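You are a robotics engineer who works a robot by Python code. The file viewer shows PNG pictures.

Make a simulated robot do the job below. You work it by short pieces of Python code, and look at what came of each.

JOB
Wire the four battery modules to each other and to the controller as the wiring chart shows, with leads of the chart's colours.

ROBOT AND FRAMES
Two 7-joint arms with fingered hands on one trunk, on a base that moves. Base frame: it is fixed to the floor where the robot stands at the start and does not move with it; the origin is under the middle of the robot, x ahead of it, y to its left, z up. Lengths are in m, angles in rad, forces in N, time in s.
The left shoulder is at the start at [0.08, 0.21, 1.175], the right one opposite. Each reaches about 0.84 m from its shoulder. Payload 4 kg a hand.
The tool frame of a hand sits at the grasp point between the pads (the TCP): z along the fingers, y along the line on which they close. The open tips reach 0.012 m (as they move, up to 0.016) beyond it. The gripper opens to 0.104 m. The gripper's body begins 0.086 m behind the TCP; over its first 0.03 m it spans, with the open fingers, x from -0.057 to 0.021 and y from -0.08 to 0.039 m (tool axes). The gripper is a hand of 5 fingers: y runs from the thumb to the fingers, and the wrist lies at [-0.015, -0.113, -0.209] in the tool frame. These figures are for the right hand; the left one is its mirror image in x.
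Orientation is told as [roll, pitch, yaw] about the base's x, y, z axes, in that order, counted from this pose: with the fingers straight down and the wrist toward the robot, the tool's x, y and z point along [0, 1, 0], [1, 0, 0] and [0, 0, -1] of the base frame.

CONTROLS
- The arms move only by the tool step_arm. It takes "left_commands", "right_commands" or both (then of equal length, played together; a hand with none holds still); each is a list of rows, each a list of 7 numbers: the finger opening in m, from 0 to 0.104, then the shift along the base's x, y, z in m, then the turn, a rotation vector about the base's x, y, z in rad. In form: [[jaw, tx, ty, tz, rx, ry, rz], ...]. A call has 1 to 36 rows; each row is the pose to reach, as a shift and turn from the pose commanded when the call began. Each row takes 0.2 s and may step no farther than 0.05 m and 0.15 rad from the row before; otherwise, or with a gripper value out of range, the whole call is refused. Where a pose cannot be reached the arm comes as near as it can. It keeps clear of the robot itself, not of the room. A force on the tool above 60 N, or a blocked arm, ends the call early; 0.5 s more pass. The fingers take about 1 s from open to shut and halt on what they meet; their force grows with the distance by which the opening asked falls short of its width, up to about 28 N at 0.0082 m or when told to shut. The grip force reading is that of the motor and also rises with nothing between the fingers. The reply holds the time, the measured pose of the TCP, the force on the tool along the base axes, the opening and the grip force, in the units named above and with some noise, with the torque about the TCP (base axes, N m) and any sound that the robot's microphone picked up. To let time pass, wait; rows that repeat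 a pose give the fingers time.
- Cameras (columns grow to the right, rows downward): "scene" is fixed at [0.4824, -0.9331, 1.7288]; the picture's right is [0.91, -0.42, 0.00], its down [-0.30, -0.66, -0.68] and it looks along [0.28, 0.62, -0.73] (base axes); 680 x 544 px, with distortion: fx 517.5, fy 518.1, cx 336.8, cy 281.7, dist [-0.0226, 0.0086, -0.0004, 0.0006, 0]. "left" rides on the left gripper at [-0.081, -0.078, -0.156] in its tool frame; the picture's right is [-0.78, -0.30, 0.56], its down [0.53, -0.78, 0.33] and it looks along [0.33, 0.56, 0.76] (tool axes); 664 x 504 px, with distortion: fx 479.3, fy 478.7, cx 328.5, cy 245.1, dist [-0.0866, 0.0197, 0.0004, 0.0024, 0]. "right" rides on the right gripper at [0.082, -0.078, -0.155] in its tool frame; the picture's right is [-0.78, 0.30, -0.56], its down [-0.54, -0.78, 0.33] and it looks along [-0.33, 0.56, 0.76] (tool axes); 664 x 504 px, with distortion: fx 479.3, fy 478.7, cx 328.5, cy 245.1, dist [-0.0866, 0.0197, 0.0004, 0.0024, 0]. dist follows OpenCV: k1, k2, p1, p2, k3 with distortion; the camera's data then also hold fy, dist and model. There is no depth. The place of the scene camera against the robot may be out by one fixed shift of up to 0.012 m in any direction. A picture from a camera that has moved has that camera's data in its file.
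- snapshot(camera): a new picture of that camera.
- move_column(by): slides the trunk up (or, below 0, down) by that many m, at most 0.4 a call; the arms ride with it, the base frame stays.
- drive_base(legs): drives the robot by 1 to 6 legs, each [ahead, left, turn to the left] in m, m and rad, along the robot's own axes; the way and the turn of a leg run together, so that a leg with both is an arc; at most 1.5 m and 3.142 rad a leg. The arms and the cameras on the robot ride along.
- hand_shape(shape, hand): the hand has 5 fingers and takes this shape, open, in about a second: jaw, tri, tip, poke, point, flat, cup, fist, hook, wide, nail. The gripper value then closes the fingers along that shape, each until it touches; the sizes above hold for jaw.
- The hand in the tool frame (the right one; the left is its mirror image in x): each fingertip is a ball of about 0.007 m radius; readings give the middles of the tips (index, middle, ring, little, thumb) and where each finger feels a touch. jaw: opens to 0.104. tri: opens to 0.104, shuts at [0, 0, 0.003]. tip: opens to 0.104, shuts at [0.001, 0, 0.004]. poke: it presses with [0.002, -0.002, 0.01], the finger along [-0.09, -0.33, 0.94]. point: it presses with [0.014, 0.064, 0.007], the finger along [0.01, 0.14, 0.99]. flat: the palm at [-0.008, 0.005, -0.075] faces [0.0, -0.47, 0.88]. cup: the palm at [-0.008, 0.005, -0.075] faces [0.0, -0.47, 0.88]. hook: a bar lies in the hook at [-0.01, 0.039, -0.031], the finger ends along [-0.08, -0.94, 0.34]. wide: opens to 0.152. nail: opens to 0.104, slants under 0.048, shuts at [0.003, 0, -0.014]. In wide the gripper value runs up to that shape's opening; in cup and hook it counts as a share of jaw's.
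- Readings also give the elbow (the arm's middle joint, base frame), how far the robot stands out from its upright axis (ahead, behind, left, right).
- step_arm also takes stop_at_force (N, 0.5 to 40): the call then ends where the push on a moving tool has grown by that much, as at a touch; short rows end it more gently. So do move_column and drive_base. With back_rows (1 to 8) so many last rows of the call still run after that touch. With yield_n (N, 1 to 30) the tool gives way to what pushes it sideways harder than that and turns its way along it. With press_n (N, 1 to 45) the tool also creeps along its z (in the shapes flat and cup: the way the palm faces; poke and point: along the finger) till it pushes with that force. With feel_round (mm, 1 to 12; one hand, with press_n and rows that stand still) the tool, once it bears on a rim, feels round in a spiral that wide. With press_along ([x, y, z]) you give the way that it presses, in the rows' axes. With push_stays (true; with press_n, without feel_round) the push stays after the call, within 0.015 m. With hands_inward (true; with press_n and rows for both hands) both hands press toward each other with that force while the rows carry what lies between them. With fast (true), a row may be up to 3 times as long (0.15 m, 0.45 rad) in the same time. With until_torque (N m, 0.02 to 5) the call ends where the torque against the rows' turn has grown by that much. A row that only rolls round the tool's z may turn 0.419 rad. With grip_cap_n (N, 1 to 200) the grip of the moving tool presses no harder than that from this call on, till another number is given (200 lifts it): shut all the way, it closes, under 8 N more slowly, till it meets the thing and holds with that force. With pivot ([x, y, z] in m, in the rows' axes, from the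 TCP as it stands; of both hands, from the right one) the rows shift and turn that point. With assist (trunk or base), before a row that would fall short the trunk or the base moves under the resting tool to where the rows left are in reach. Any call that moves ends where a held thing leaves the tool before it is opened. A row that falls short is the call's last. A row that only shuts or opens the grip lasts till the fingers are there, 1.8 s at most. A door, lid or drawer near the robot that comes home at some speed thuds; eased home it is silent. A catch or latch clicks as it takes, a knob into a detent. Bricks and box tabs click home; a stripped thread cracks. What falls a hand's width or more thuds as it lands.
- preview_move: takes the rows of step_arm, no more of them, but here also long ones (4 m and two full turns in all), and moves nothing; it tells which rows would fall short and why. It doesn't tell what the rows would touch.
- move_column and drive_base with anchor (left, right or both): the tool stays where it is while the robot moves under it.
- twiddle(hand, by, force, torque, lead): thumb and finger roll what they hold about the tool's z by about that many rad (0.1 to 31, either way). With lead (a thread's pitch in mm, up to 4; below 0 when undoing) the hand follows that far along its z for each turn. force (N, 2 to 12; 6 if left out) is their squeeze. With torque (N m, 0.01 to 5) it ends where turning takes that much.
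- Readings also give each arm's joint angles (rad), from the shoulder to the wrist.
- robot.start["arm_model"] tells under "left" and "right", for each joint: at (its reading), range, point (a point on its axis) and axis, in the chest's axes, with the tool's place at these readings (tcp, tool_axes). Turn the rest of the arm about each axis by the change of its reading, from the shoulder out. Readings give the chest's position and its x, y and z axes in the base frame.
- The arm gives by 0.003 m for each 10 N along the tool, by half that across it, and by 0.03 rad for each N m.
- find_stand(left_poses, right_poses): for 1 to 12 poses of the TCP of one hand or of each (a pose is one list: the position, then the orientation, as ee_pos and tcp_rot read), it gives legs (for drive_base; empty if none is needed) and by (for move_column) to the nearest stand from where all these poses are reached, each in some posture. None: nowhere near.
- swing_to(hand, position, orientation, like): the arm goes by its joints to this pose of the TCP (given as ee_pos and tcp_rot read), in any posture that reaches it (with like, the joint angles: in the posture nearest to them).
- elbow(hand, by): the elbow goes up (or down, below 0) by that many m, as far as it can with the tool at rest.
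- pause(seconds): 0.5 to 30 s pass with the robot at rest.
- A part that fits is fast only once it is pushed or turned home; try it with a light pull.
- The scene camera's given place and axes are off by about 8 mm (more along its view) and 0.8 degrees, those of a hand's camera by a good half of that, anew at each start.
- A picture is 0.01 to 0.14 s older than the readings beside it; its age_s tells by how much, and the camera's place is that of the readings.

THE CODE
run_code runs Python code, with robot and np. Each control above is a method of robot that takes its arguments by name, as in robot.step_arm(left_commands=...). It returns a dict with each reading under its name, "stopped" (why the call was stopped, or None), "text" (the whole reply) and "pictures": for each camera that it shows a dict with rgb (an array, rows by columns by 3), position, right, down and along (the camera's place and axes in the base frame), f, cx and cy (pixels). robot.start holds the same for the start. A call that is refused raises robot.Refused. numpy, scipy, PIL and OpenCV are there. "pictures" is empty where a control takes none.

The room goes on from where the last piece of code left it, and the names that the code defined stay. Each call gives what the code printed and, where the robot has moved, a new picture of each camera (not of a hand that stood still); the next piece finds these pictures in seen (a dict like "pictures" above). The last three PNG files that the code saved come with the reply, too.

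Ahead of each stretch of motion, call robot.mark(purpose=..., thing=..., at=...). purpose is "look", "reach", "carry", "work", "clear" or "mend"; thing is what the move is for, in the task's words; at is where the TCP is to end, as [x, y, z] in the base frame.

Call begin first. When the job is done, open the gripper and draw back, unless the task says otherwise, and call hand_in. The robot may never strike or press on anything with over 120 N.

Request:
begin()

```text
The code runs in /workdir/runs/start0.
time: 0.0
left_ee_pos: [0.5868, 0.0051, 1.2141]
left_tcp_rot: [0.002, 0.001, -0.001]
left_ft_force: [0.2, 0.2, 0.6]
left_torque: [-0.03, 0.01, 0.03]
left_grip_width: 0.1034
left_gripper_force: 0.0
left_shape: jaw
left_fingertips: [[-0.0059, 0.0571, 0.0028], [0.0108, 0.0591, 0.0041], [0.028, 0.06, -0.0008], [0.0427, 0.0566, -0.0189], [0.0001, -0.0592, 0.0022]]
left_joint angles: [0.03, 1.819, -0.935, 1.042, 0.895, -1.838, 0.791]
left_elbow: [0.3732, 0.2346, 1.2361]
right_ee_pos: [0.3977, -0.4391, 1.1834]
right_tcp_rot: [0.002, 0.002, 0.001]
right_ft_force: [0.1, -0.3, 0.2]
right_torque: [-0.01, 0.01, -0.01]
right_grip_width: 0.1036
right_gripper_force: 0.0
right_shape: jaw
right_fingertips: [[0.0066, 0.0576, 0.003], [-0.0112, 0.0585, 0.0035], [-0.0277, 0.0593, 0.0], [-0.0432, 0.0563, -0.0194], [-0.0003, -0.0597, 0.0027]]
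right_joint angles: [1.307, 1.47, -0.485, 1.627, 1.332, -2.014, 0.098]
right_elbow: [0.1471, -0.4971, 1.1263]
trunk travel left (down, up): [-0.55, 0.29]
robot x, y, heading: [-0.0014, -0.0021, -0.004]
stands out: [0.663, 0.27, 0.309, 0.56]
chest position: [0.0027, -0.001, 1.1751]
chest axes: [[1.0, 0.0, -0.0027], [0.0, 1.0, 0.0014], [0.0027, -0.0014, 1.0]]
at 0 s; pictures: scene, right, left
```

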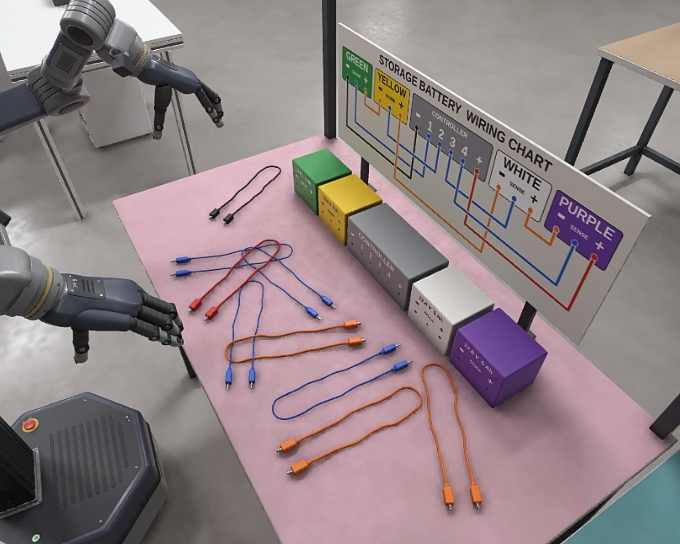

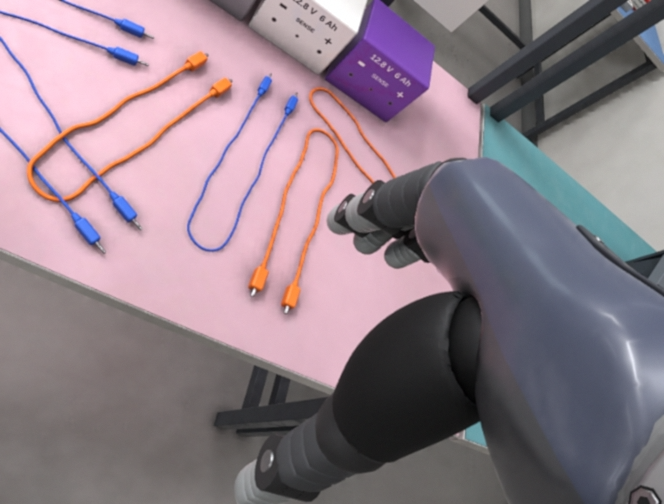

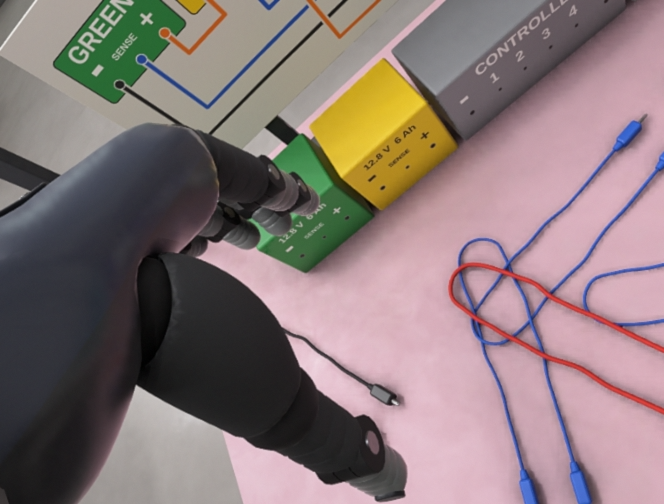

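```python
import numpy as np, cv2, json
from PIL import Image
print(robot.start.keys())
for k,v in robot.start['pictures'].items():
    print(k,{a:(b if a!='rgb' else b.shape) for a,b in v.items()})
P0=robot.start['pictures']
def crop(p,x0,y0,x1,y1,s,name):
    im=p['rgb'] if isinstance(p,dict) else p
    c=im[y0:y1,x0:x1]
    c=cv2.resize(c,None,fx=s,fy=s,interpolation=cv2.INTER_CUBIC)
    Image.fromarray(c).save(name)
crop(P0['scene'],320,10,670,360,3,'chart.png')
crop(P0['scene'],150,130,570,530,3,'table.png')
print(robot.start['arm_model'])
print([m for m in dir(robot) if not m.startswith('_')])
```

```text
dict_keys(['stopped', 'text', 'time', 'left_ee_pos', 'left_tcp_rot', 'left_ft_force', 'left_torque', 'left_grip_width', 'left_gripper_force', 'left_shape', 'left_fingertips', 'left_joint angles', 'left_elbow', 'right_ee_pos', 'right_tcp_rot', 'right_ft_force', 'right_torque', 'right_grip_width', 'right_gripper_force', 'right_shape', 'right_fingertips', 'right_joint angles', 'right_elbow', 'trunk travel left (down, up)', 'robot x, y, heading', 'stands out', 'chest position', 'chest axes', 'pictures', 'arm_model'])
scene {'position': array([ 0.4824, -0.9331,  1.7288]), 'right': array([ 0.9094, -0.416 ,  0.    ]), 'down': array([-0.3036, -0.6636, -0.6838]), 'along': array([ 0.2845,  0.6218, -0.7297]), 'f': 517.5, 'cx': 336.8, 'cy': 281.7, 'fy': 518.1, 'dist': array([-0.0226,  0.0086, -0.0004,  0.0006,  0.    ]), 'model': 'radial', 'age_s': 0.079, 'rgb': (544, 680, 3)}
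right {'position': array([ 0.3195, -0.3585,  1.3377]), 'right': array([ 0.2992, -0.7754,  0.5561]), 'down': array([-0.7767, -0.5364, -0.3301]), 'along': array([ 0.5544, -0.3331, -0.7627]), 'f': 479.3, 'cx': 328.5, 'cy': 245.1, 'fy': 478.7, 'dist': array([-0.0866,  0.0197,  0.0004,  0.0024,  0.    ]), 'model': 'radial', 'age_s': 0.105, 'rgb': (504, 664, 3)}
left {'position': array([ 0.5093, -0.0774,  1.3703]), 'right': array([-0.2963, -0.776 , -0.5567]), 'down': array([-0.7765,  0.5352, -0.3327]), 'along': array([ 0.5562,  0.3337, -0.7612]), 'f': 479.3, 'cx': 328.5, 'cy': 245.1, 'fy': 478.7, 'dist': array([-0.0866,  0.0197,  0.0004,  0.0024,  0.    ]), 'model': 'radial', 'age_s': 0.09, 'rgb': (504, 664, 3)}
{'left': {'at': [0.02915, 1.81933, -0.93619, 1.04249, 0.89518, -1.83801, 0.78994], 'range': [[-1.8675, 1.8675], [-1.15192, 2.16421], [-2.56563, 2.56563], [0.03491, 2.56563], [-2.86234, 2.86234], [-2.00713, 2.00713], [-3.00197, 3.00197]], 'point': [[0.0767, 0.2117, 0.07], [0.0769, 0.2116, 0.0], [0.164, 0.2142, 0.0224], [0.3698, 0.2364, 0.0631], [0.3884, 0.1621, 0.1243], [0.4662, 0.0226, 0.2512], [0.5086, 0.0225, 0.1955]], 'axis': [[-0.0027, 0.0014, 1.0], [0.0292, -0.9996, 0.0015], [-0.9682, -0.0286, -0.2486], [0.2174, -0.5879, -0.7792], [-0.3812, 0.6838, -0.6222], [-0.5653, -0.7049, -0.4284], [-0.605, 0.0012, 0.7962]], 'slides': [False, False, False, False, False, False, False], 'tcp': [0.5805, 0.0073, 0.0425], 'tool_axes': [[-0.0004, 1.0, -0.0018], [1.0, 0.0004, 0.004], [0.004, -0.0018, -1.0]]}, 'right': {'at': [1.30743, 1.46887, -0.48555, 1.62665, 1.33186, -2.01341, 0.09739], 'range': [[-1.8675, 1.8675], [-1.15192, 2.16421], [-2.56563, 2.56563], [0.03491, 2.56563], [-2.86234, 2.86234], [-2.00713, 2.00713], [-3.00197, 3.00197]], 'point': [[0.0767, -0.2083, 0.0706], [0.0769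, -0.2084, 0.0006], [0.1002, -0.2948, -0.0084], [0.1452, -0.4973, -0.0469], [0.1834, -0.4696, 0.039], [0.2765, -0.4513, 0.2196], [0.3189, -0.4514, 0.1639]], 'axis': [[0.0027, -0.0014, -1.0], [-0.9655, -0.2603, -0.0022], [0.2593, -0.9606, -0.0997], [-0.8427, -0.2755, 0.4625], [0.4565, 0.0895, 0.8852], [0.0776, -0.9951, 0.0606], [0.6053, -0.0013, -0.796]], 'slides': [False, False, False, False, False, False, False], 'tcp': [0.3909, -0.4366, 0.0109], 'tool_axes': [[-0.0003, 1.0, -0.0018], [1.0, 0.0003, 0.0044], [0.0044, -0.0018, -1.0]]}}
['Refused', 'start']
at 0 s; pictures: chart.png, table.png
```

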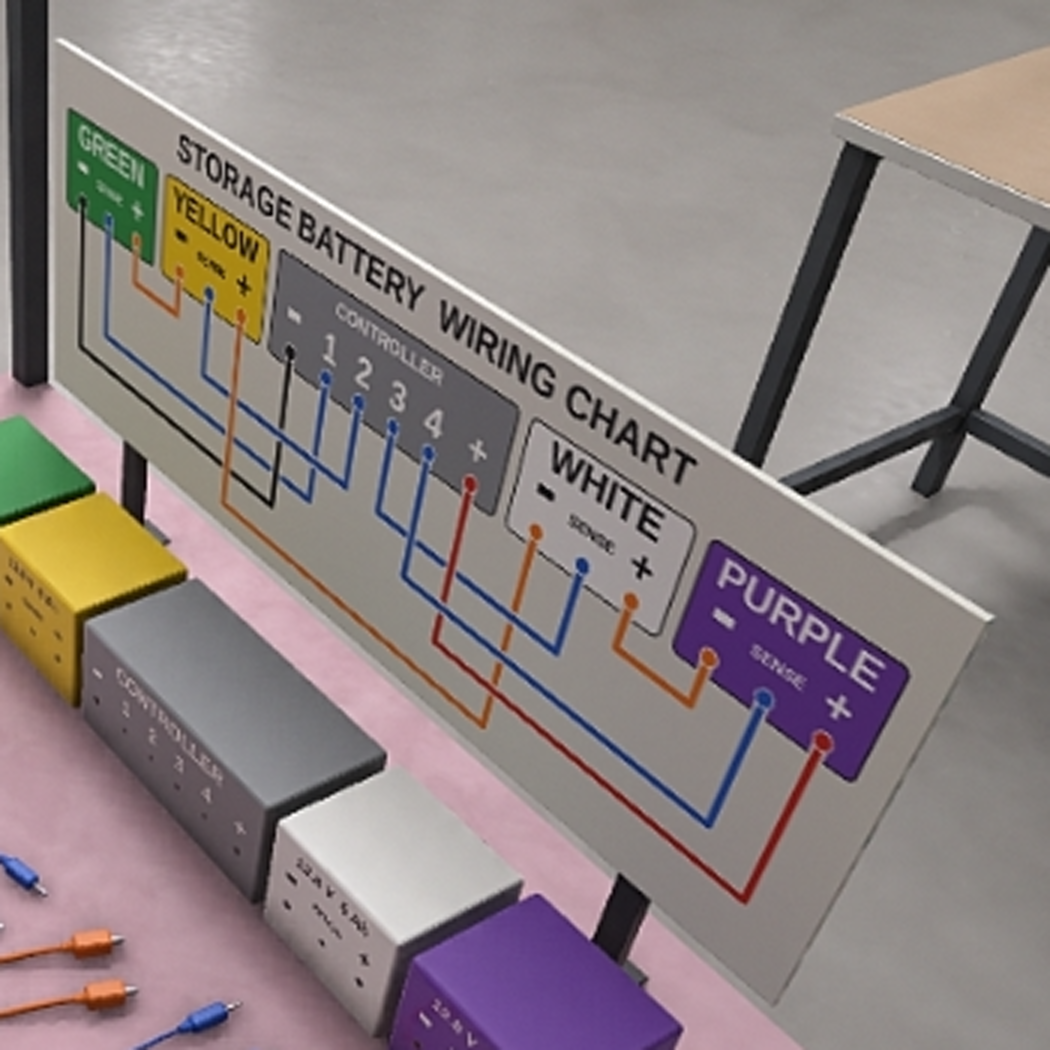

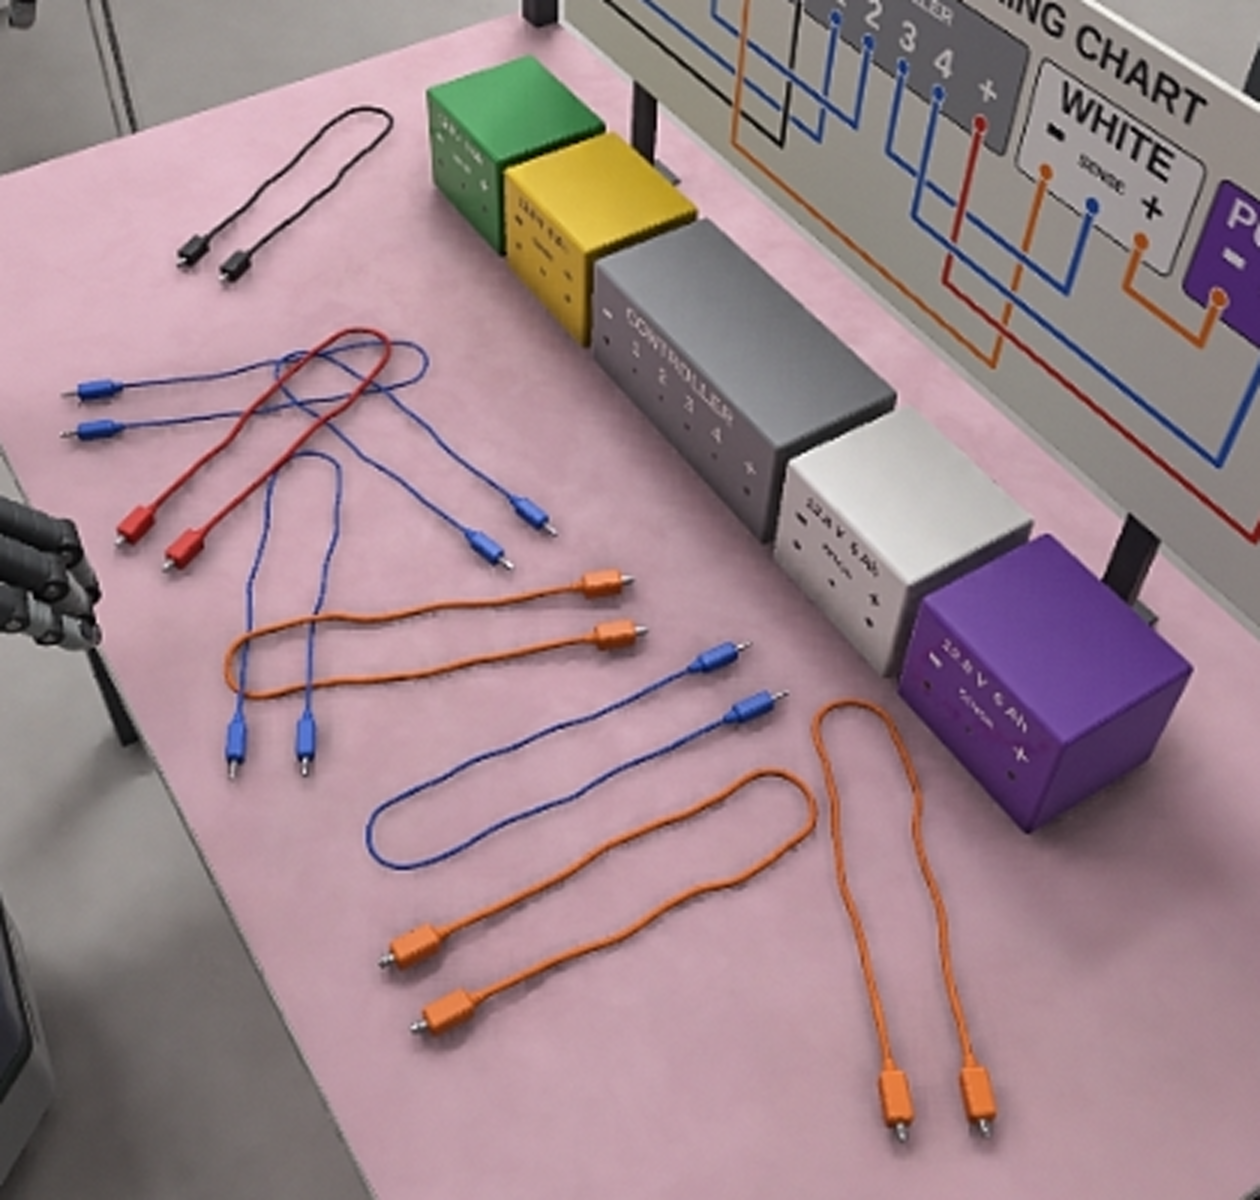

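```python
def snap(cam,n=1):
    ims=[]
    for i in range(n):
        r=robot.snapshot(camera=cam)
        p=r['pictures'][cam]
        ims.append(p['rgb'].astype(np.float32))
    p=dict(p); p['rgb']=np.clip(np.mean(ims,0)+0.5,0,255).astype(np.uint8)
    return p
S0=snap('scene',8); L0=snap('left',8); R0=snap('right',8)
print(robot.snapshot(camera='scene')['text'])
def cropg(p,x0,y0,x1,y1,s,name,grid=20,pts=None):
    im=p['rgb'] if isinstance(p,dict) else p
    x0=max(0,int(x0));y0=max(0,int(y0));x1=min(im.shape[1],int(x1));y1=min(im.shape[0],int(y1))
    c=cv2.resize(im[y0:y1,x0:x1],None,fx=s,fy=s,interpolation=cv2.INTER_CUBIC).copy()
    if grid:
        for x in range((x0//grid+1)*grid,x1,grid):
            X=int((x-x0+0.5)*s); cv2.line(c,(X,0),(X,8),(0,0,0),1); cv2.putText(c,str(x),(X-12,22),0,0.4,(0,0,0),1)
        for y in range((y0//grid+1)*grid,y1,grid):
            Y=int((y-y0+0.5)*s); cv2.line(c,(0,Y),(8,Y),(0,0,0),1); cv2.putText(c,str(y),(10,Y+4),0,0.4,(0,0,0),1)
    if pts is not None:
        for q in pts:
            X=int((q[0]-x0+0.5)*s);Y=int((q[1]-y0+0.5)*s)
            cv2.drawMarker(c,(X,Y),(0,255,0),cv2.MARKER_CROSS,9,1)
    if name: Image.fromarray(c).save(name)
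    return c
cropg(S0,280,140,560,420,4,'a.png')
cropg(L0,230,0,664,300,3,'b.png')
cropg(R0,0,0,450,330,3,'c.png')
```

```text
taken
at 0 s; pictures: a.png, b.png, c.png
```

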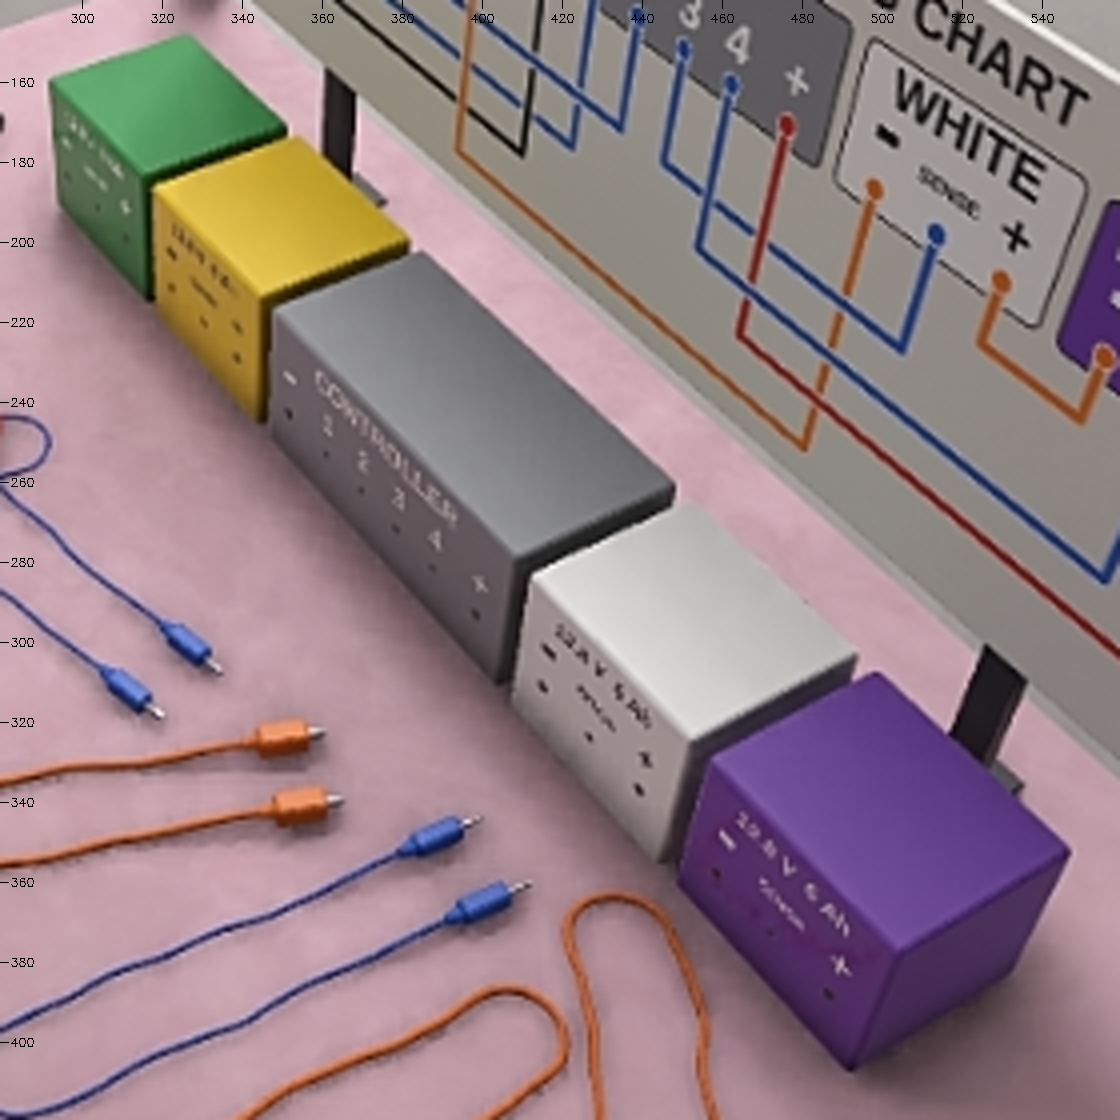

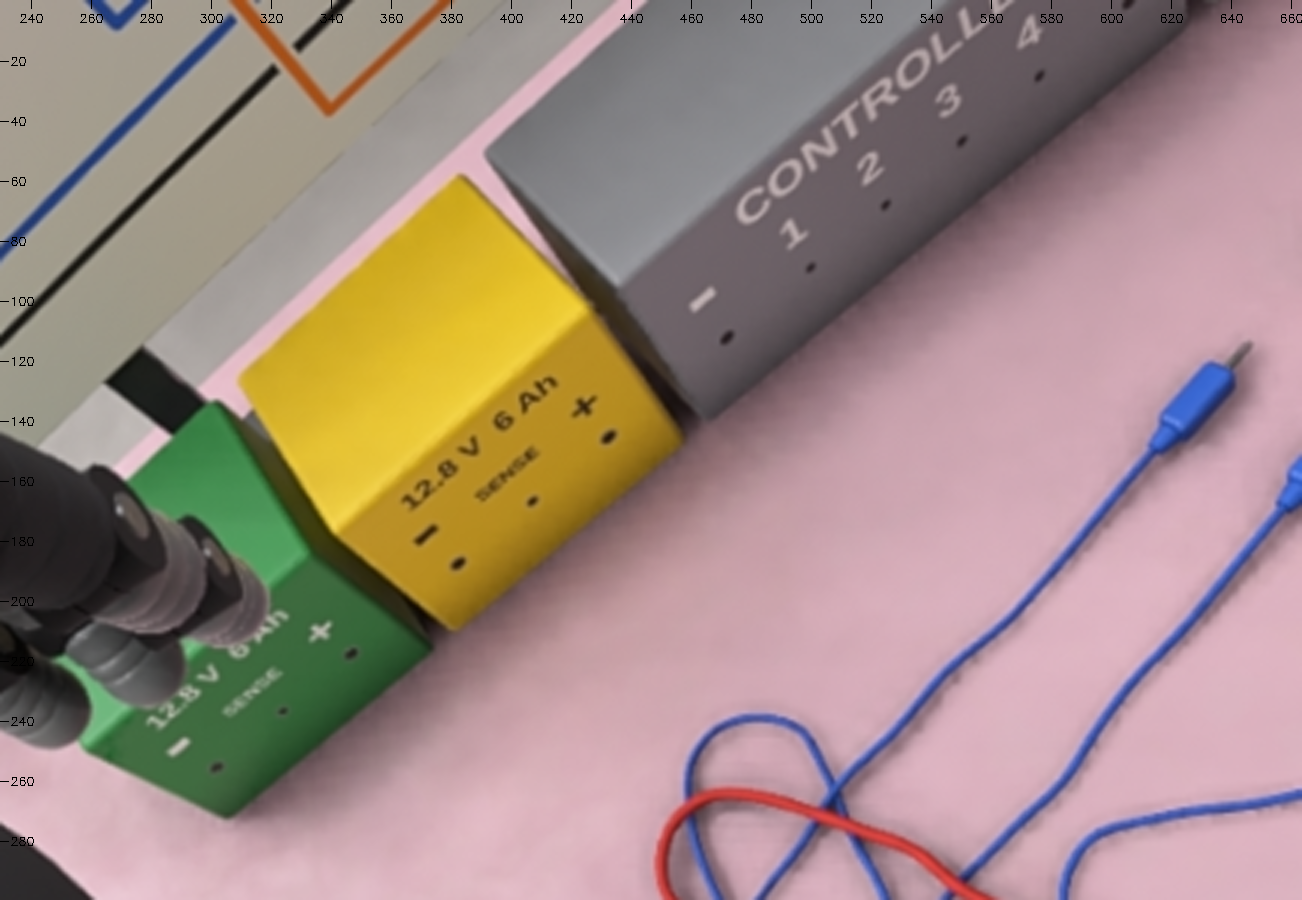

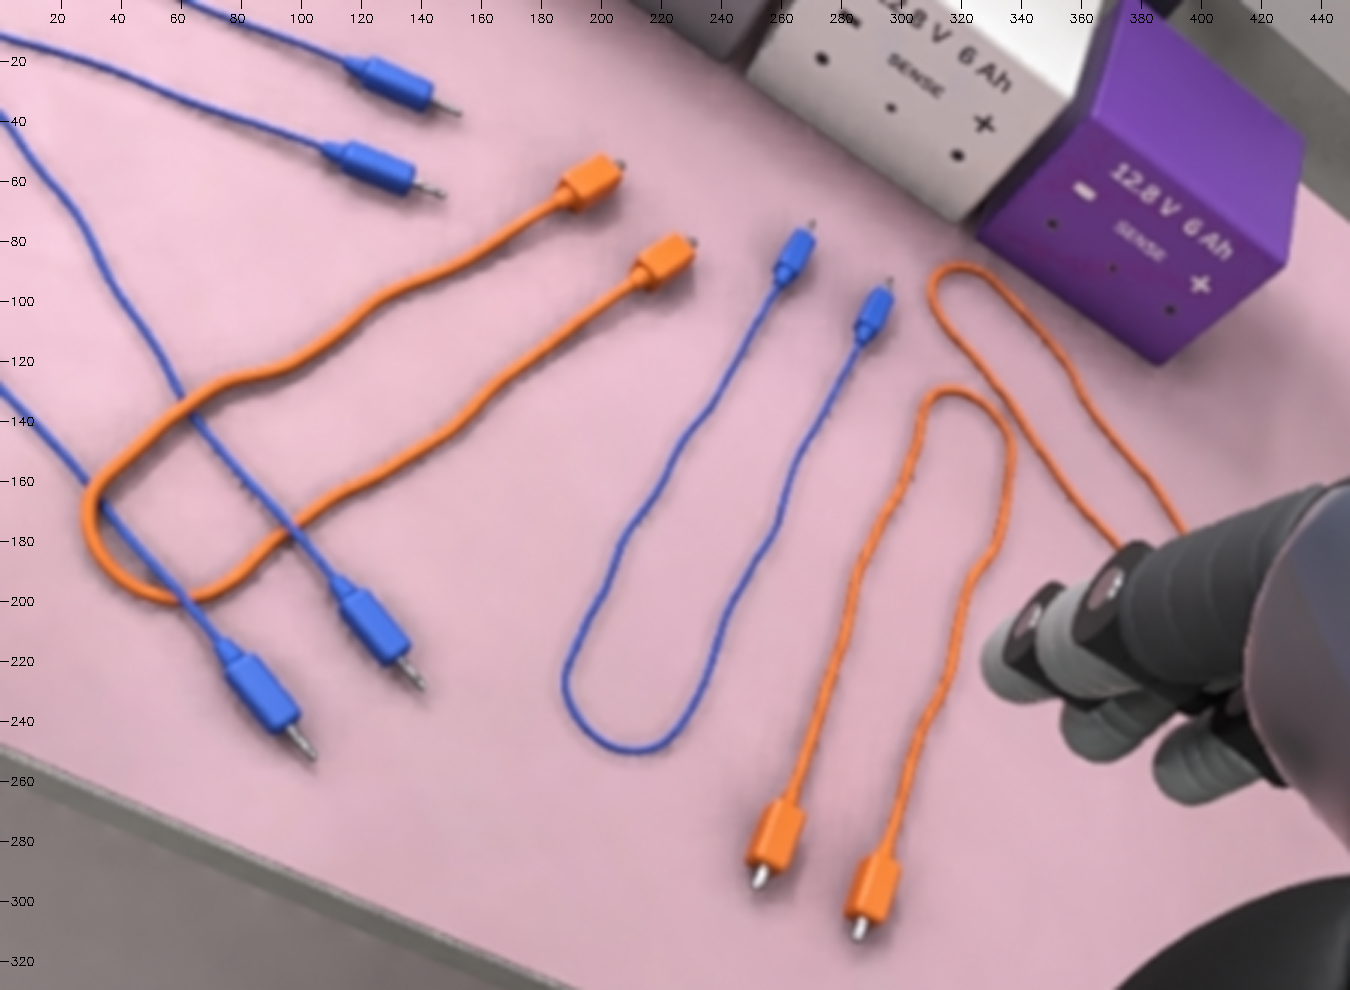

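```python
from scipy.spatial.transform import Rotation as Rot
from scipy.optimize import least_squares
np.set_printoptions(precision=4,suppress=True,linewidth=150)
def camR(p):
    R=np.array([p['right'],p['down'],p['along']],float).T
    U,_,Vt=np.linalg.svd(R); return U@Vt
def Kof(p): return np.array([[p['f'],0,p['cx']],[0,p['fy'],p['cy']],[0,0,1.]])
def ray(p,uv):
    x=cv2.undistortPointsIter(np.array([[uv]],float),Kof(p),np.array(p['dist'],float),None,None,(3,50,1e-10))[0,0]
    d=camR(p)@np.array([x[0],x[1],1.]); return np.array(p['position'],float),d/np.linalg.norm(d)
def proj(p,X):
    X=np.atleast_2d(np.array(X,float)); Xc=(X-p['position'])@camR(p)
    uv,_=cv2.projectPoints(Xc.reshape(-1,1,3),np.zeros(3),np.zeros(3),Kof(p),np.array(p['dist'],float))
    return uv.reshape(-1,2).squeeze()
def tri(obs):
    A=np.zeros((3,3));b=np.zeros(3)
    for p,uv in obs:
        o,d=ray(p,uv);M=np.eye(3)-np.outer(d,d);A+=M;b+=M@o
    X=np.linalg.solve(A,b)
    return X,[np.round(proj(p,X)-uv,1) for p,uv in obs]
def onz(p,uv,z):
    o,d=ray(p,uv);return o+d*(z-o[2])/d[2]
def darkc(p,uv,r=3):
    g=p['rgb'].astype(float).sum(2)
    u,v=uv
    for it in range(3):
        x0,y0=int(round(u)),int(round(v))
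        w=g[y0-r:y0+r+1,x0-r:x0+r+1]
        bg=np.median(np.r_[w[0],w[-1],w[:,0],w[:,-1]])
        a=np.clip(bg-w,0,None); a=np.clip(a-0.3*a.max(),0,None)
        yy,xx=np.mgrid[y0-r:y0+r+1,x0-r:x0+r+1]
        u,v=(a*xx).sum()/a.sum(),(a*yy).sum()/a.sum()
    return np.array([u,v])
names=['G-','Gs','G+','Y-','Ys','Y+','C-','C1','C2','C3','C4','C+','W-','Ws','W+','P-','Ps','P+']
sS=dict(zip(names,[(67,177),(97,208),(127,238),(171,288),(204,322),(237,358),(289,413),(326,454),(361,490),(396,528),(432,568),(476,614),(543,687),(589,737),(639,790),(716,874),(770,932),(828,993)]))
sS={k:darkc(S0,(280+v[0]/4-.5,140+v[1]/4-.5),2) for k,v in sS.items()}
sL=dict(zip(names,[(217,767),(283,711),(351,653),(458,564),(532,501),(608,437),(727,338),(811,267),(886,205),(962,141),(1040,76)]))
sL={k:darkc(L0,(230+v[0]/3-.5,v[1]/3-.5),4) for k,v in sL.items()}
sR=dict(zip(names[12:],[(822,59),(891,107),(957,155),(1052,223),(1112,268),(1170,310)]))
sR={k:darkc(R0,(v[0]/3-.5,v[1]/3-.5),4) for k,v in sR.items()}
for k in names:
    obs=[(S0,sS[k])]+([(L0,sL[k])] if k in sL else [])+([(R0,sR[k])] if k in sR else [])
    if len(obs)>1: print(k,*tri(obs))
# pin tips
f=lambda x,y:(280+x/4-.5,140+y/4-.5)
g=lambda x,y:(x/3-.5,y/3-.5)
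print('blue tip',tri([(S0,f(220,672)),(L0,(230+1250/3-.5,343/3-.5)),(R0,g(461,115))]))
print('blue tip',tri([(L0,(230+1250/3-.5,343/3-.5)),(R0,g(461,115))]))
print('blue tip',tri([(S0,f(162,717)),(R0,g(443,195))]))
h=lambda x,y:(150+x/3-.5,130+y/3-.5)
print(tri([(S0,h(232,778)),(R0,g(314,759))]),tri([(S0,h(305,774)),(R0,g(424,688))]))
print(tri([(S0,h(380,964)),(R0,g(757,886))]),tri([(S0,h(412,1029)),(R0,g(857,938))]))
print('top corner purple',tri([(S0,f(897,951)),(R0,g(1287,265))]),'bottom',tri([(S0,f(851,1071)),(R0,g(1158,365))]))
```

```text
G- [0.8715 0.1768 0.8802] [array([ 1.2, -2. ]), array([3.6, 2.8])]
Gs [0.877  0.1364 0.8784] [array([ 1.3, -2.1]), array([3.8, 3. ])]
G+ [0.8807 0.0949 0.8806] [array([ 1.2, -1.9]), array([3.4, 2.8])]
Y- [0.8872 0.0338 0.8818] [array([ 1.1, -1.7]), array([3.1, 2.6])]
Ys [ 0.8917 -0.0068  0.8822] [array([ 1.1, -1.6]), array([3. , 2.5])]
Y+ [ 0.896  -0.0475  0.8826] [array([ 1.1, -1.6]), array([2.9, 2.5])]
C- [ 0.9026 -0.1085  0.8834] [array([ 1.1, -1.5]), array([2.8, 2.4])]
C1 [ 0.9064 -0.1501  0.8845] [array([ 1.1, -1.5]), array([2.7, 2.3])]
C2 [ 0.9111 -0.1866  0.8845] [array([ 1. , -1.3]), array([2.4, 2.1])]
C3 [ 0.9146 -0.2229  0.885 ] [array([ 1.1, -1.4]), array([2.5, 2.2])]
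C4 [ 0.9183 -0.259   0.8859] [array([ 1. , -1.3]), array([2.4, 2.1])]
W- [ 0.9369 -0.349   0.8719] [array([ 0.3, -1.7]), array([-0. ,  2.6])]
Ws [ 0.9412 -0.3896  0.8725] [array([ 0.3, -1.6]), array([-0.1,  2.4])]
W+ [ 0.9464 -0.4303  0.8724] [array([ 0.4, -1.6]), array([-0.1,  2.2])]
P- [ 0.9533 -0.4912  0.8729] [array([ 0.4, -1.5]), array([-0.1,  2.1])]
Ps [ 0.9571 -0.5321  0.8736] [array([ 0.4, -1.5]), array([-0.1,  1.9])]
P+ [ 0.9624 -0.5725  0.8734] [array([ 0.4, -1.5]), array([-0.2,  1.8])]
blue tip (array([ 0.7896, -0.2476,  0.8486]), [array([-0.3, -1.7]), array([-1.7,  5.9]), array([6.1, 2.2])])
blue tip (array([ 0.7827, -0.2453,  0.8599]), [array([0.1, 5.7]), array([ 4.3, -1.9])])
blue tip (array([ 0.7518, -0.2563,  0.8362]), [array([ 0.3, -1.2]), array([0.1, 2.3])])
(array([ 0.512 , -0.3447,  0.8352]), [array([ 0.4, -0.6]), array([-0.1,  1.3])]) (array([ 0.5569, -0.3622,  0.8356]), [array([ 0.3, -0.5]), array([-0.1,  1.1])])
(array([ 0.5572, -0.5083,  0.8379]), [array([ 0.7, -1. ]), array([-0.1,  1.8])]) (array([ 0.56  , -0.5549,  0.8397]), [array([ 0.6, -0.8]), array([-0.1,  1.4])])
top corner purple (array([ 0.966 , -0.5953,  0.94  ]), [array([ 0.3, -1.3]), array([-0.2,  1.6])]) bottom (array([ 0.9696, -0.5957,  0.8337]), [array([ 0.5, -1.7]), array([-0.2,  2. ])])
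at 0 s; pictures: none, as the robot has not moved
```

```python
import time
def topview(p,z,xr=(0.35,1.15),yr=(-0.95,0.5),res=0.001,name=None,grid=0.1,pts=None):
    xs=np.arange(xr[1],xr[0],-res); ys=np.arange(yr[1],yr[0],-res)
    YY,XX=np.meshgrid(ys,xs)
    P=np.stack([XX,YY,np.full_like(XX,z)],-1).reshape(-1,3)
    Xc=(P-p['position'])@camR(p)
    x=Xc[:,0]/Xc[:,2];y=Xc[:,1]/Xc[:,2];r2=x*x+y*y;k1,k2,p1,p2,k3=p['dist']
    rad=1+k1*r2+k2*r2*r2
    u=p['f']*(x*rad+2*p1*x*y+p2*(r2+2*x*x))+p['cx'];v=p['fy']*(y*rad+p1*(r2+2*y*y)+2*p2*x*y)+p['cy']
    bad=(Xc[:,2]<=0.01)|(r2>1.5);u[bad]=-10;v[bad]=-10
    im=cv2.remap(p['rgb'],u.reshape(XX.shape).astype(np.float32),v.reshape(XX.shape).astype(np.float32),cv2.INTER_CUBIC)
    if grid:
        for gx in np.arange(np.ceil(xr[0]/grid)*grid,xr[1],grid):
            r=int(round((xr[1]-gx)/res)); cv2.putText(im,'%.2f'%gx,(2,r+4),0,0.4,(0,90,0),1)
            for gy in np.arange(np.ceil(yr[0]/grid)*grid,yr[1],grid):
                c=int(round((yr[1]-gy)/res)); cv2.drawMarker(im,(c,r),(0,120,0),cv2.MARKER_CROSS,5,1)
        for gy in np.arange(np.ceil(yr[0]/grid)*grid,yr[1],grid):
            c=int(round((yr[1]-gy)/res)); cv2.putText(im,'%.2f'%gy,(c-16,12),0,0.4,(0,90,0),1)
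    if pts is not None:
        for q in pts: cv2.drawMarker(im,(int(round((yr[1]-q[1])/res)),int(round((xr[1]-q[0])/res))),(0,255,0),cv2.MARKER_TILTED_CROSS,7,1)
    if name: Image.fromarray(im).save(name)
    return im
topview(S0,0.838,name='a.png')
cropg(R0,10,110,160,270,7,'b.png')
cropg(L0,430,220,664,504,4,'c.png')
```

```text
at 0 s; pictures: a.png, b.png, c.png
```

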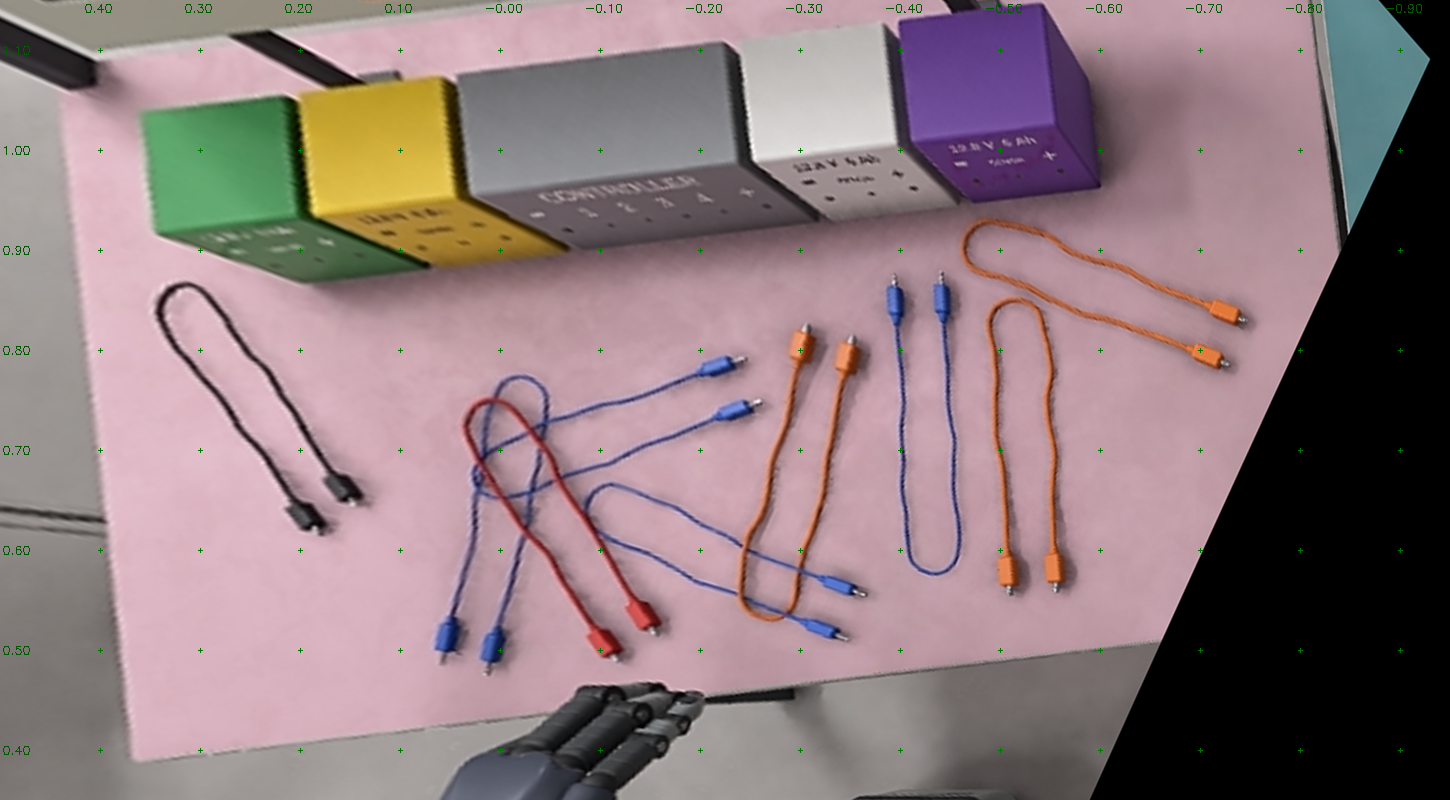

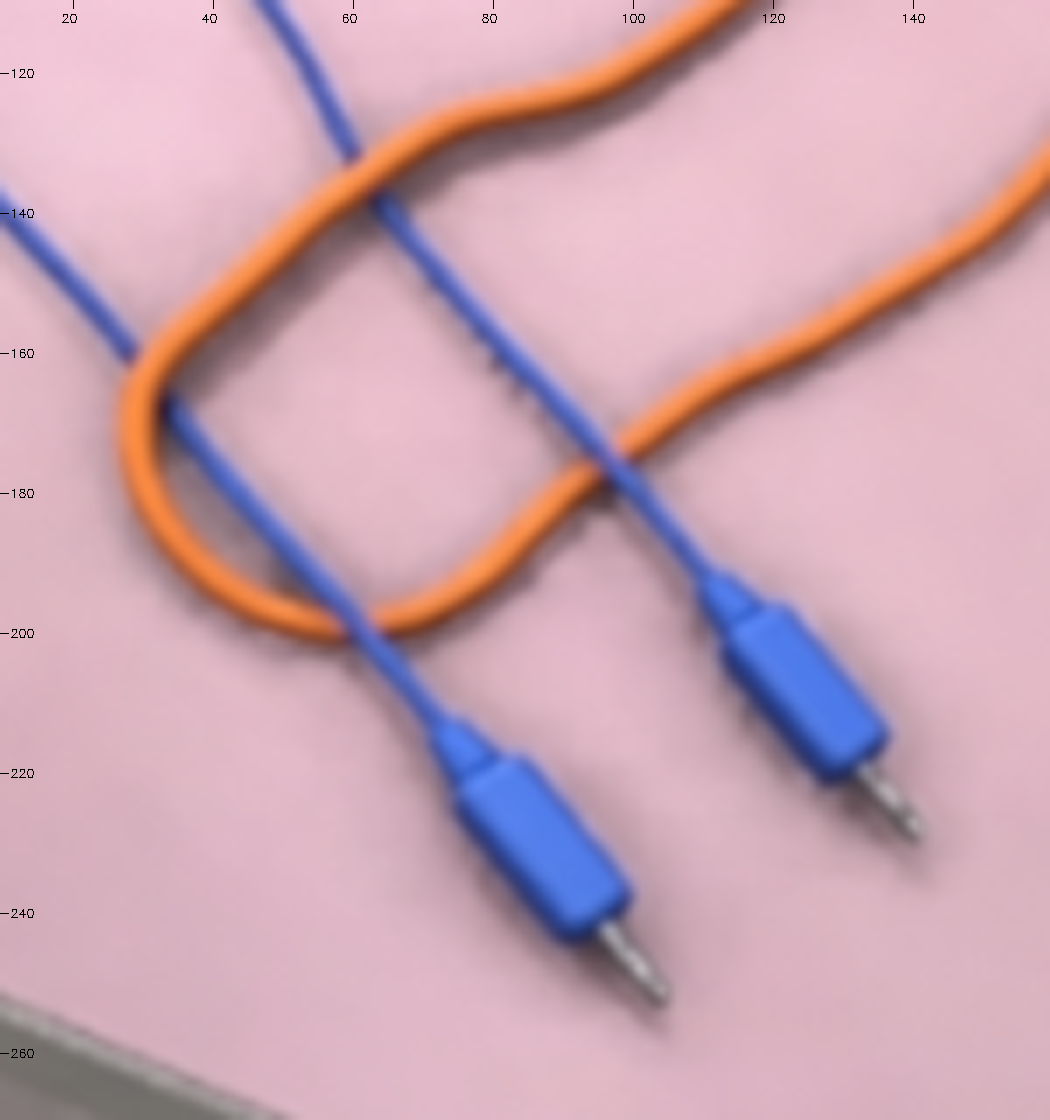

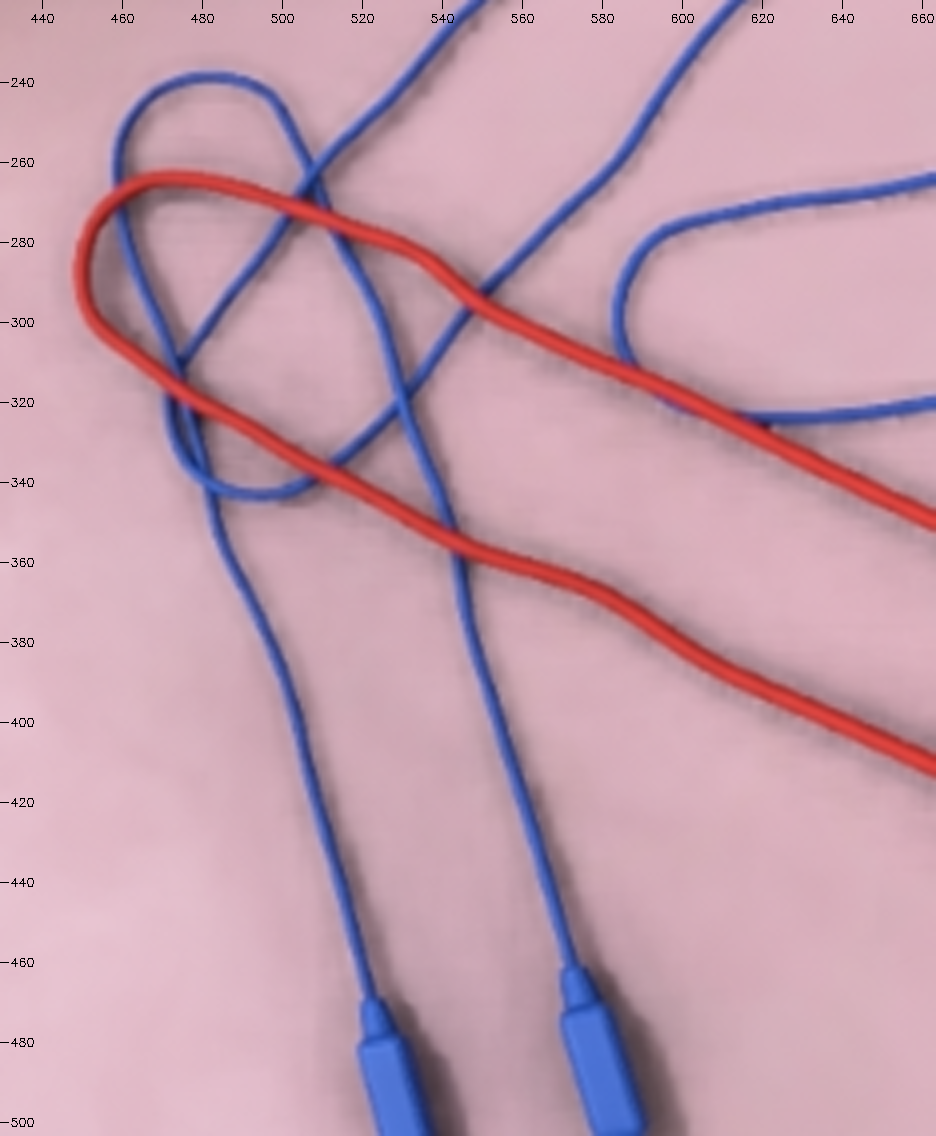

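```python
AM=robot.start['arm_model']
def fk(side,q):
    m=AM[side]; R=np.eye(3); t=np.zeros(3); pts=[];axs=[]
    for i in range(7):
        a=np.array(m['axis'][i]);a/=np.linalg.norm(a);p=np.array(m['point'][i])
        pts.append(R@p+t);axs.append(R@a)
        Ri=Rot.from_rotvec(a*(q[i]-m['at'][i])).as_matrix()
        t=R@(p-Ri@p)+t; R=R@Ri
    Rt=np.array(m['tool_axes']).T; U,_,Vt=np.linalg.svd(Rt)
    return R@np.array(m['tcp'])+t, R@(U@Vt), np.array(pts),np.array(axs)
def ik(side,p,R,q0,iters=150):
    lo,hi=np.array(AM[side]['range']).T; lo=lo+0.03;hi=hi-0.03
    q=np.clip(np.array(q0,float),lo,hi)
    for it in range(iters):
        x,Rx,pts,axs=fk(side,q)
        e=np.r_[p-x,0.3*Rot.from_matrix(R@Rx.T).as_rotvec()]
        if np.linalg.norm(e)<3e-4: break
        J=np.vstack([np.cross(axs,x-pts).T,0.3*axs.T])
        act=np.ones(7)
        for k in range(2):
            Ja=J*act; dq=Ja.T@np.linalg.solve(Ja@Ja.T+1e-4*np.eye(6),e)
            blk=((q<=lo)&(dq<0))|((q>=hi)&(dq>0))
            if not blk.any(): break
            act[blk]=0
        dq*=min(1,0.25/np.abs(dq).max()); q=np.clip(q+dq,lo,hi)
    return q,np.linalg.norm(e)
R00=np.array([[0,1,0],[1,0,0],[0,0,-1.]]).T
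def Rz(a): return Rot.from_rotvec([0,0,a]).as_matrix()
def rpy2R(r): return Rot.from_euler('xyz',r).as_matrix()@R00
def R2rpy(R): return Rot.from_matrix(R@R00.T).as_euler('xyz')
def toolR(side,head,tilt,cfg='A'):
    n=np.array([np.cos(head),np.sin(head),0]);u=np.array([0,0,1.])
    z=n*np.sin(tilt)-u*np.cos(tilt); f=n*np.cos(tilt)+u*np.sin(tilt)
    s=(1 if side=='right' else -1)*(1 if cfg=='A' else -1)
    x=s*f; return np.array([x,np.cross(z,x),z]).T
for z in (0.2,0.3,0.4): print('base',z,[onz(S0,uv,z) for uv in [(140,400),(165,465),(158,500),(37,450),(37,510),(45,397)]])
print('leg',onz(S0,(192,378),0),[onz(R0,uv,0) for uv in [(215,412),(218,430),(330,415),(255,368),(245,405)]])
cropg(S0,0,0,260,544,2.4,'a.png')
cropg(R0,150,300,520,504,3,'b.png')
```

```text
base 0.2 [array([0.2534, 0.1506, 0.2   ]), array([ 0.2824, -0.1089,  0.2   ]), array([ 0.2413, -0.2061,  0.2   ]), array([-0.0739,  0.1044,  0.2   ]), array([-0.0846, -0.0909,  0.2   ]), array([-0.0383,  0.2948,  0.2   ])]
base 0.3 [array([0.2684, 0.0797, 0.3   ]), array([ 0.2955, -0.1628,  0.3   ]), array([ 0.257 , -0.2536,  0.3   ]), array([-0.0376,  0.0366,  0.3   ]), array([-0.0475, -0.146 ,  0.3   ]), array([-0.0043,  0.2145,  0.3   ])]
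base 0.4 [array([0.2834, 0.0089, 0.4   ]), array([ 0.3086, -0.2167,  0.4   ]), array([ 0.2728, -0.3012,  0.4   ]), array([-0.0012, -0.0313,  0.4   ]), array([-0.0105, -0.2011,  0.4   ]), array([0.0298, 0.1342, 0.4   ])]
leg [ 0.4271  0.3069 -0.    ] [array([ 0.5927, -0.8021,  0.    ]), array([ 0.5528, -0.8312,  0.    ]), array([ 0.7402, -1.1611,  0.    ]), array([ 0.759 , -0.8624,  0.    ]), array([ 0.6477, -0.8776,  0.    ])]
at 0 s; pictures: a.png, b.png
```

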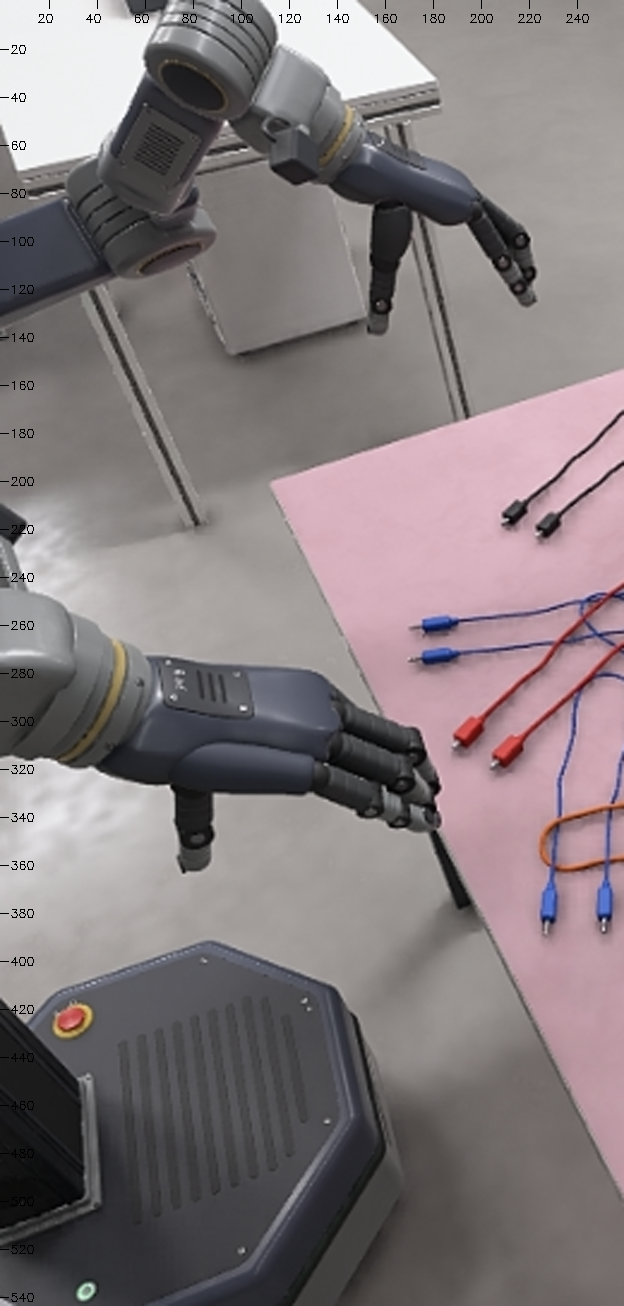

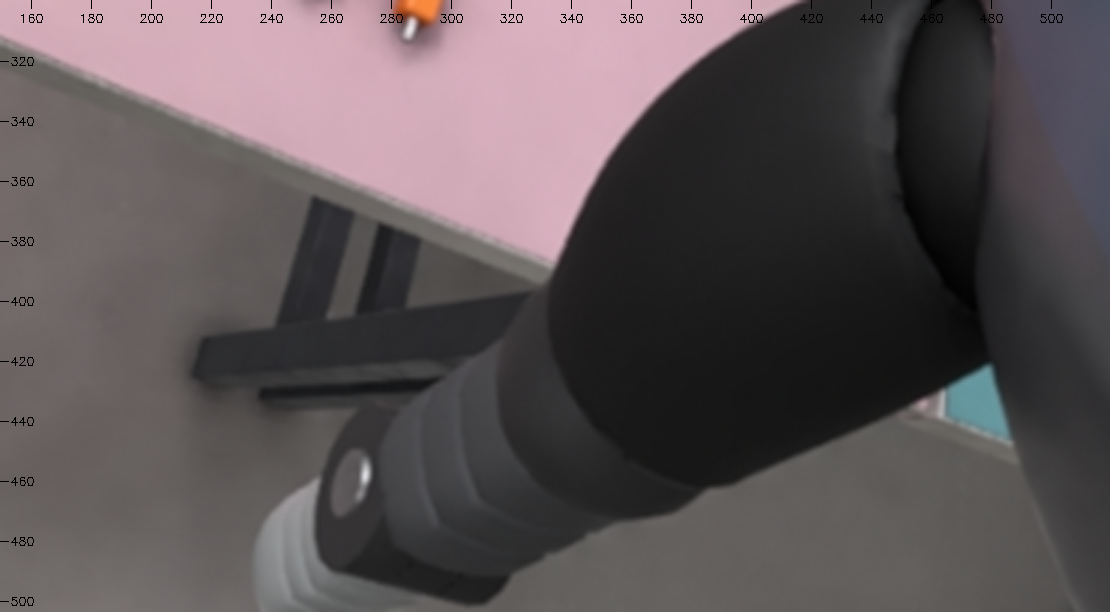

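```python
robot.mark(purpose='reach',thing='blue lead plug',at=[0.85,-0.44,0.85])
r=robot.hand_shape(shape='tip',hand='right')
print(r['text'])
S1=snap('scene',4);R1=snap('right',4)
cropg(S1,0,230,220,400,5,'a.png')
```

```text
time: 0.9
left_ee_pos: [0.5863, 0.0052, 1.2137]
left_tcp_rot: [0.002, 0.001, -0.001]
left_ft_force: [0.0, -1.0, 0.0]
left_torque: [0.01, -0.03, 0.0]
left_grip_width: 0.1034
left_gripper_force: 0.0
left_shape: jaw
left_fingertips: [[-0.0059, 0.0571, 0.0028], [0.0108, 0.0591, 0.0041], [0.028, 0.06, -0.0008], [0.0427, 0.0566, -0.0189], [0.0001, -0.0592, 0.0022]]
left_joint angles: [0.03, 1.82, -0.935, 1.04, 0.895, -1.84, 0.787]
left_elbow: [0.3712, 0.2345, 1.2389]
right_ee_pos: [0.3978, -0.4393, 1.1835]
right_tcp_rot: [0.002, 0.002, 0.001]
right_ft_force: [0.0, -0.1, 0.4]
right_torque: [-0.02, 0.0, 0.0]
right_grip_width: 0.1032
right_gripper_force: 0.1
right_shape: tip
right_fingertips: [[-0.0001, 0.0575, 0.0027], [-0.0092, -0.003, -0.0426], [-0.0249, -0.0079, -0.0504], [-0.036, -0.0095, -0.0559], [-0.0003, -0.0597, 0.0027]]
right_joint angles: [1.307, 1.47, -0.485, 1.625, 1.332, -2.014, 0.098]
right_elbow: [0.1471, -0.4971, 1.1263]
trunk travel left (down, up): [-0.55, 0.29]
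robot x, y, heading: [-0.0014, -0.0021, -0.004]
stands out: [0.663, 0.27, 0.309, 0.56]
chest position: [0.0026, -0.0011, 1.1751]
chest axes: [[1.0, 0.0, -0.0026], [0.0, 1.0, 0.0014], [0.0026, -0.0014, 1.0]]
at 1 s; pictures: scene, a.png
```

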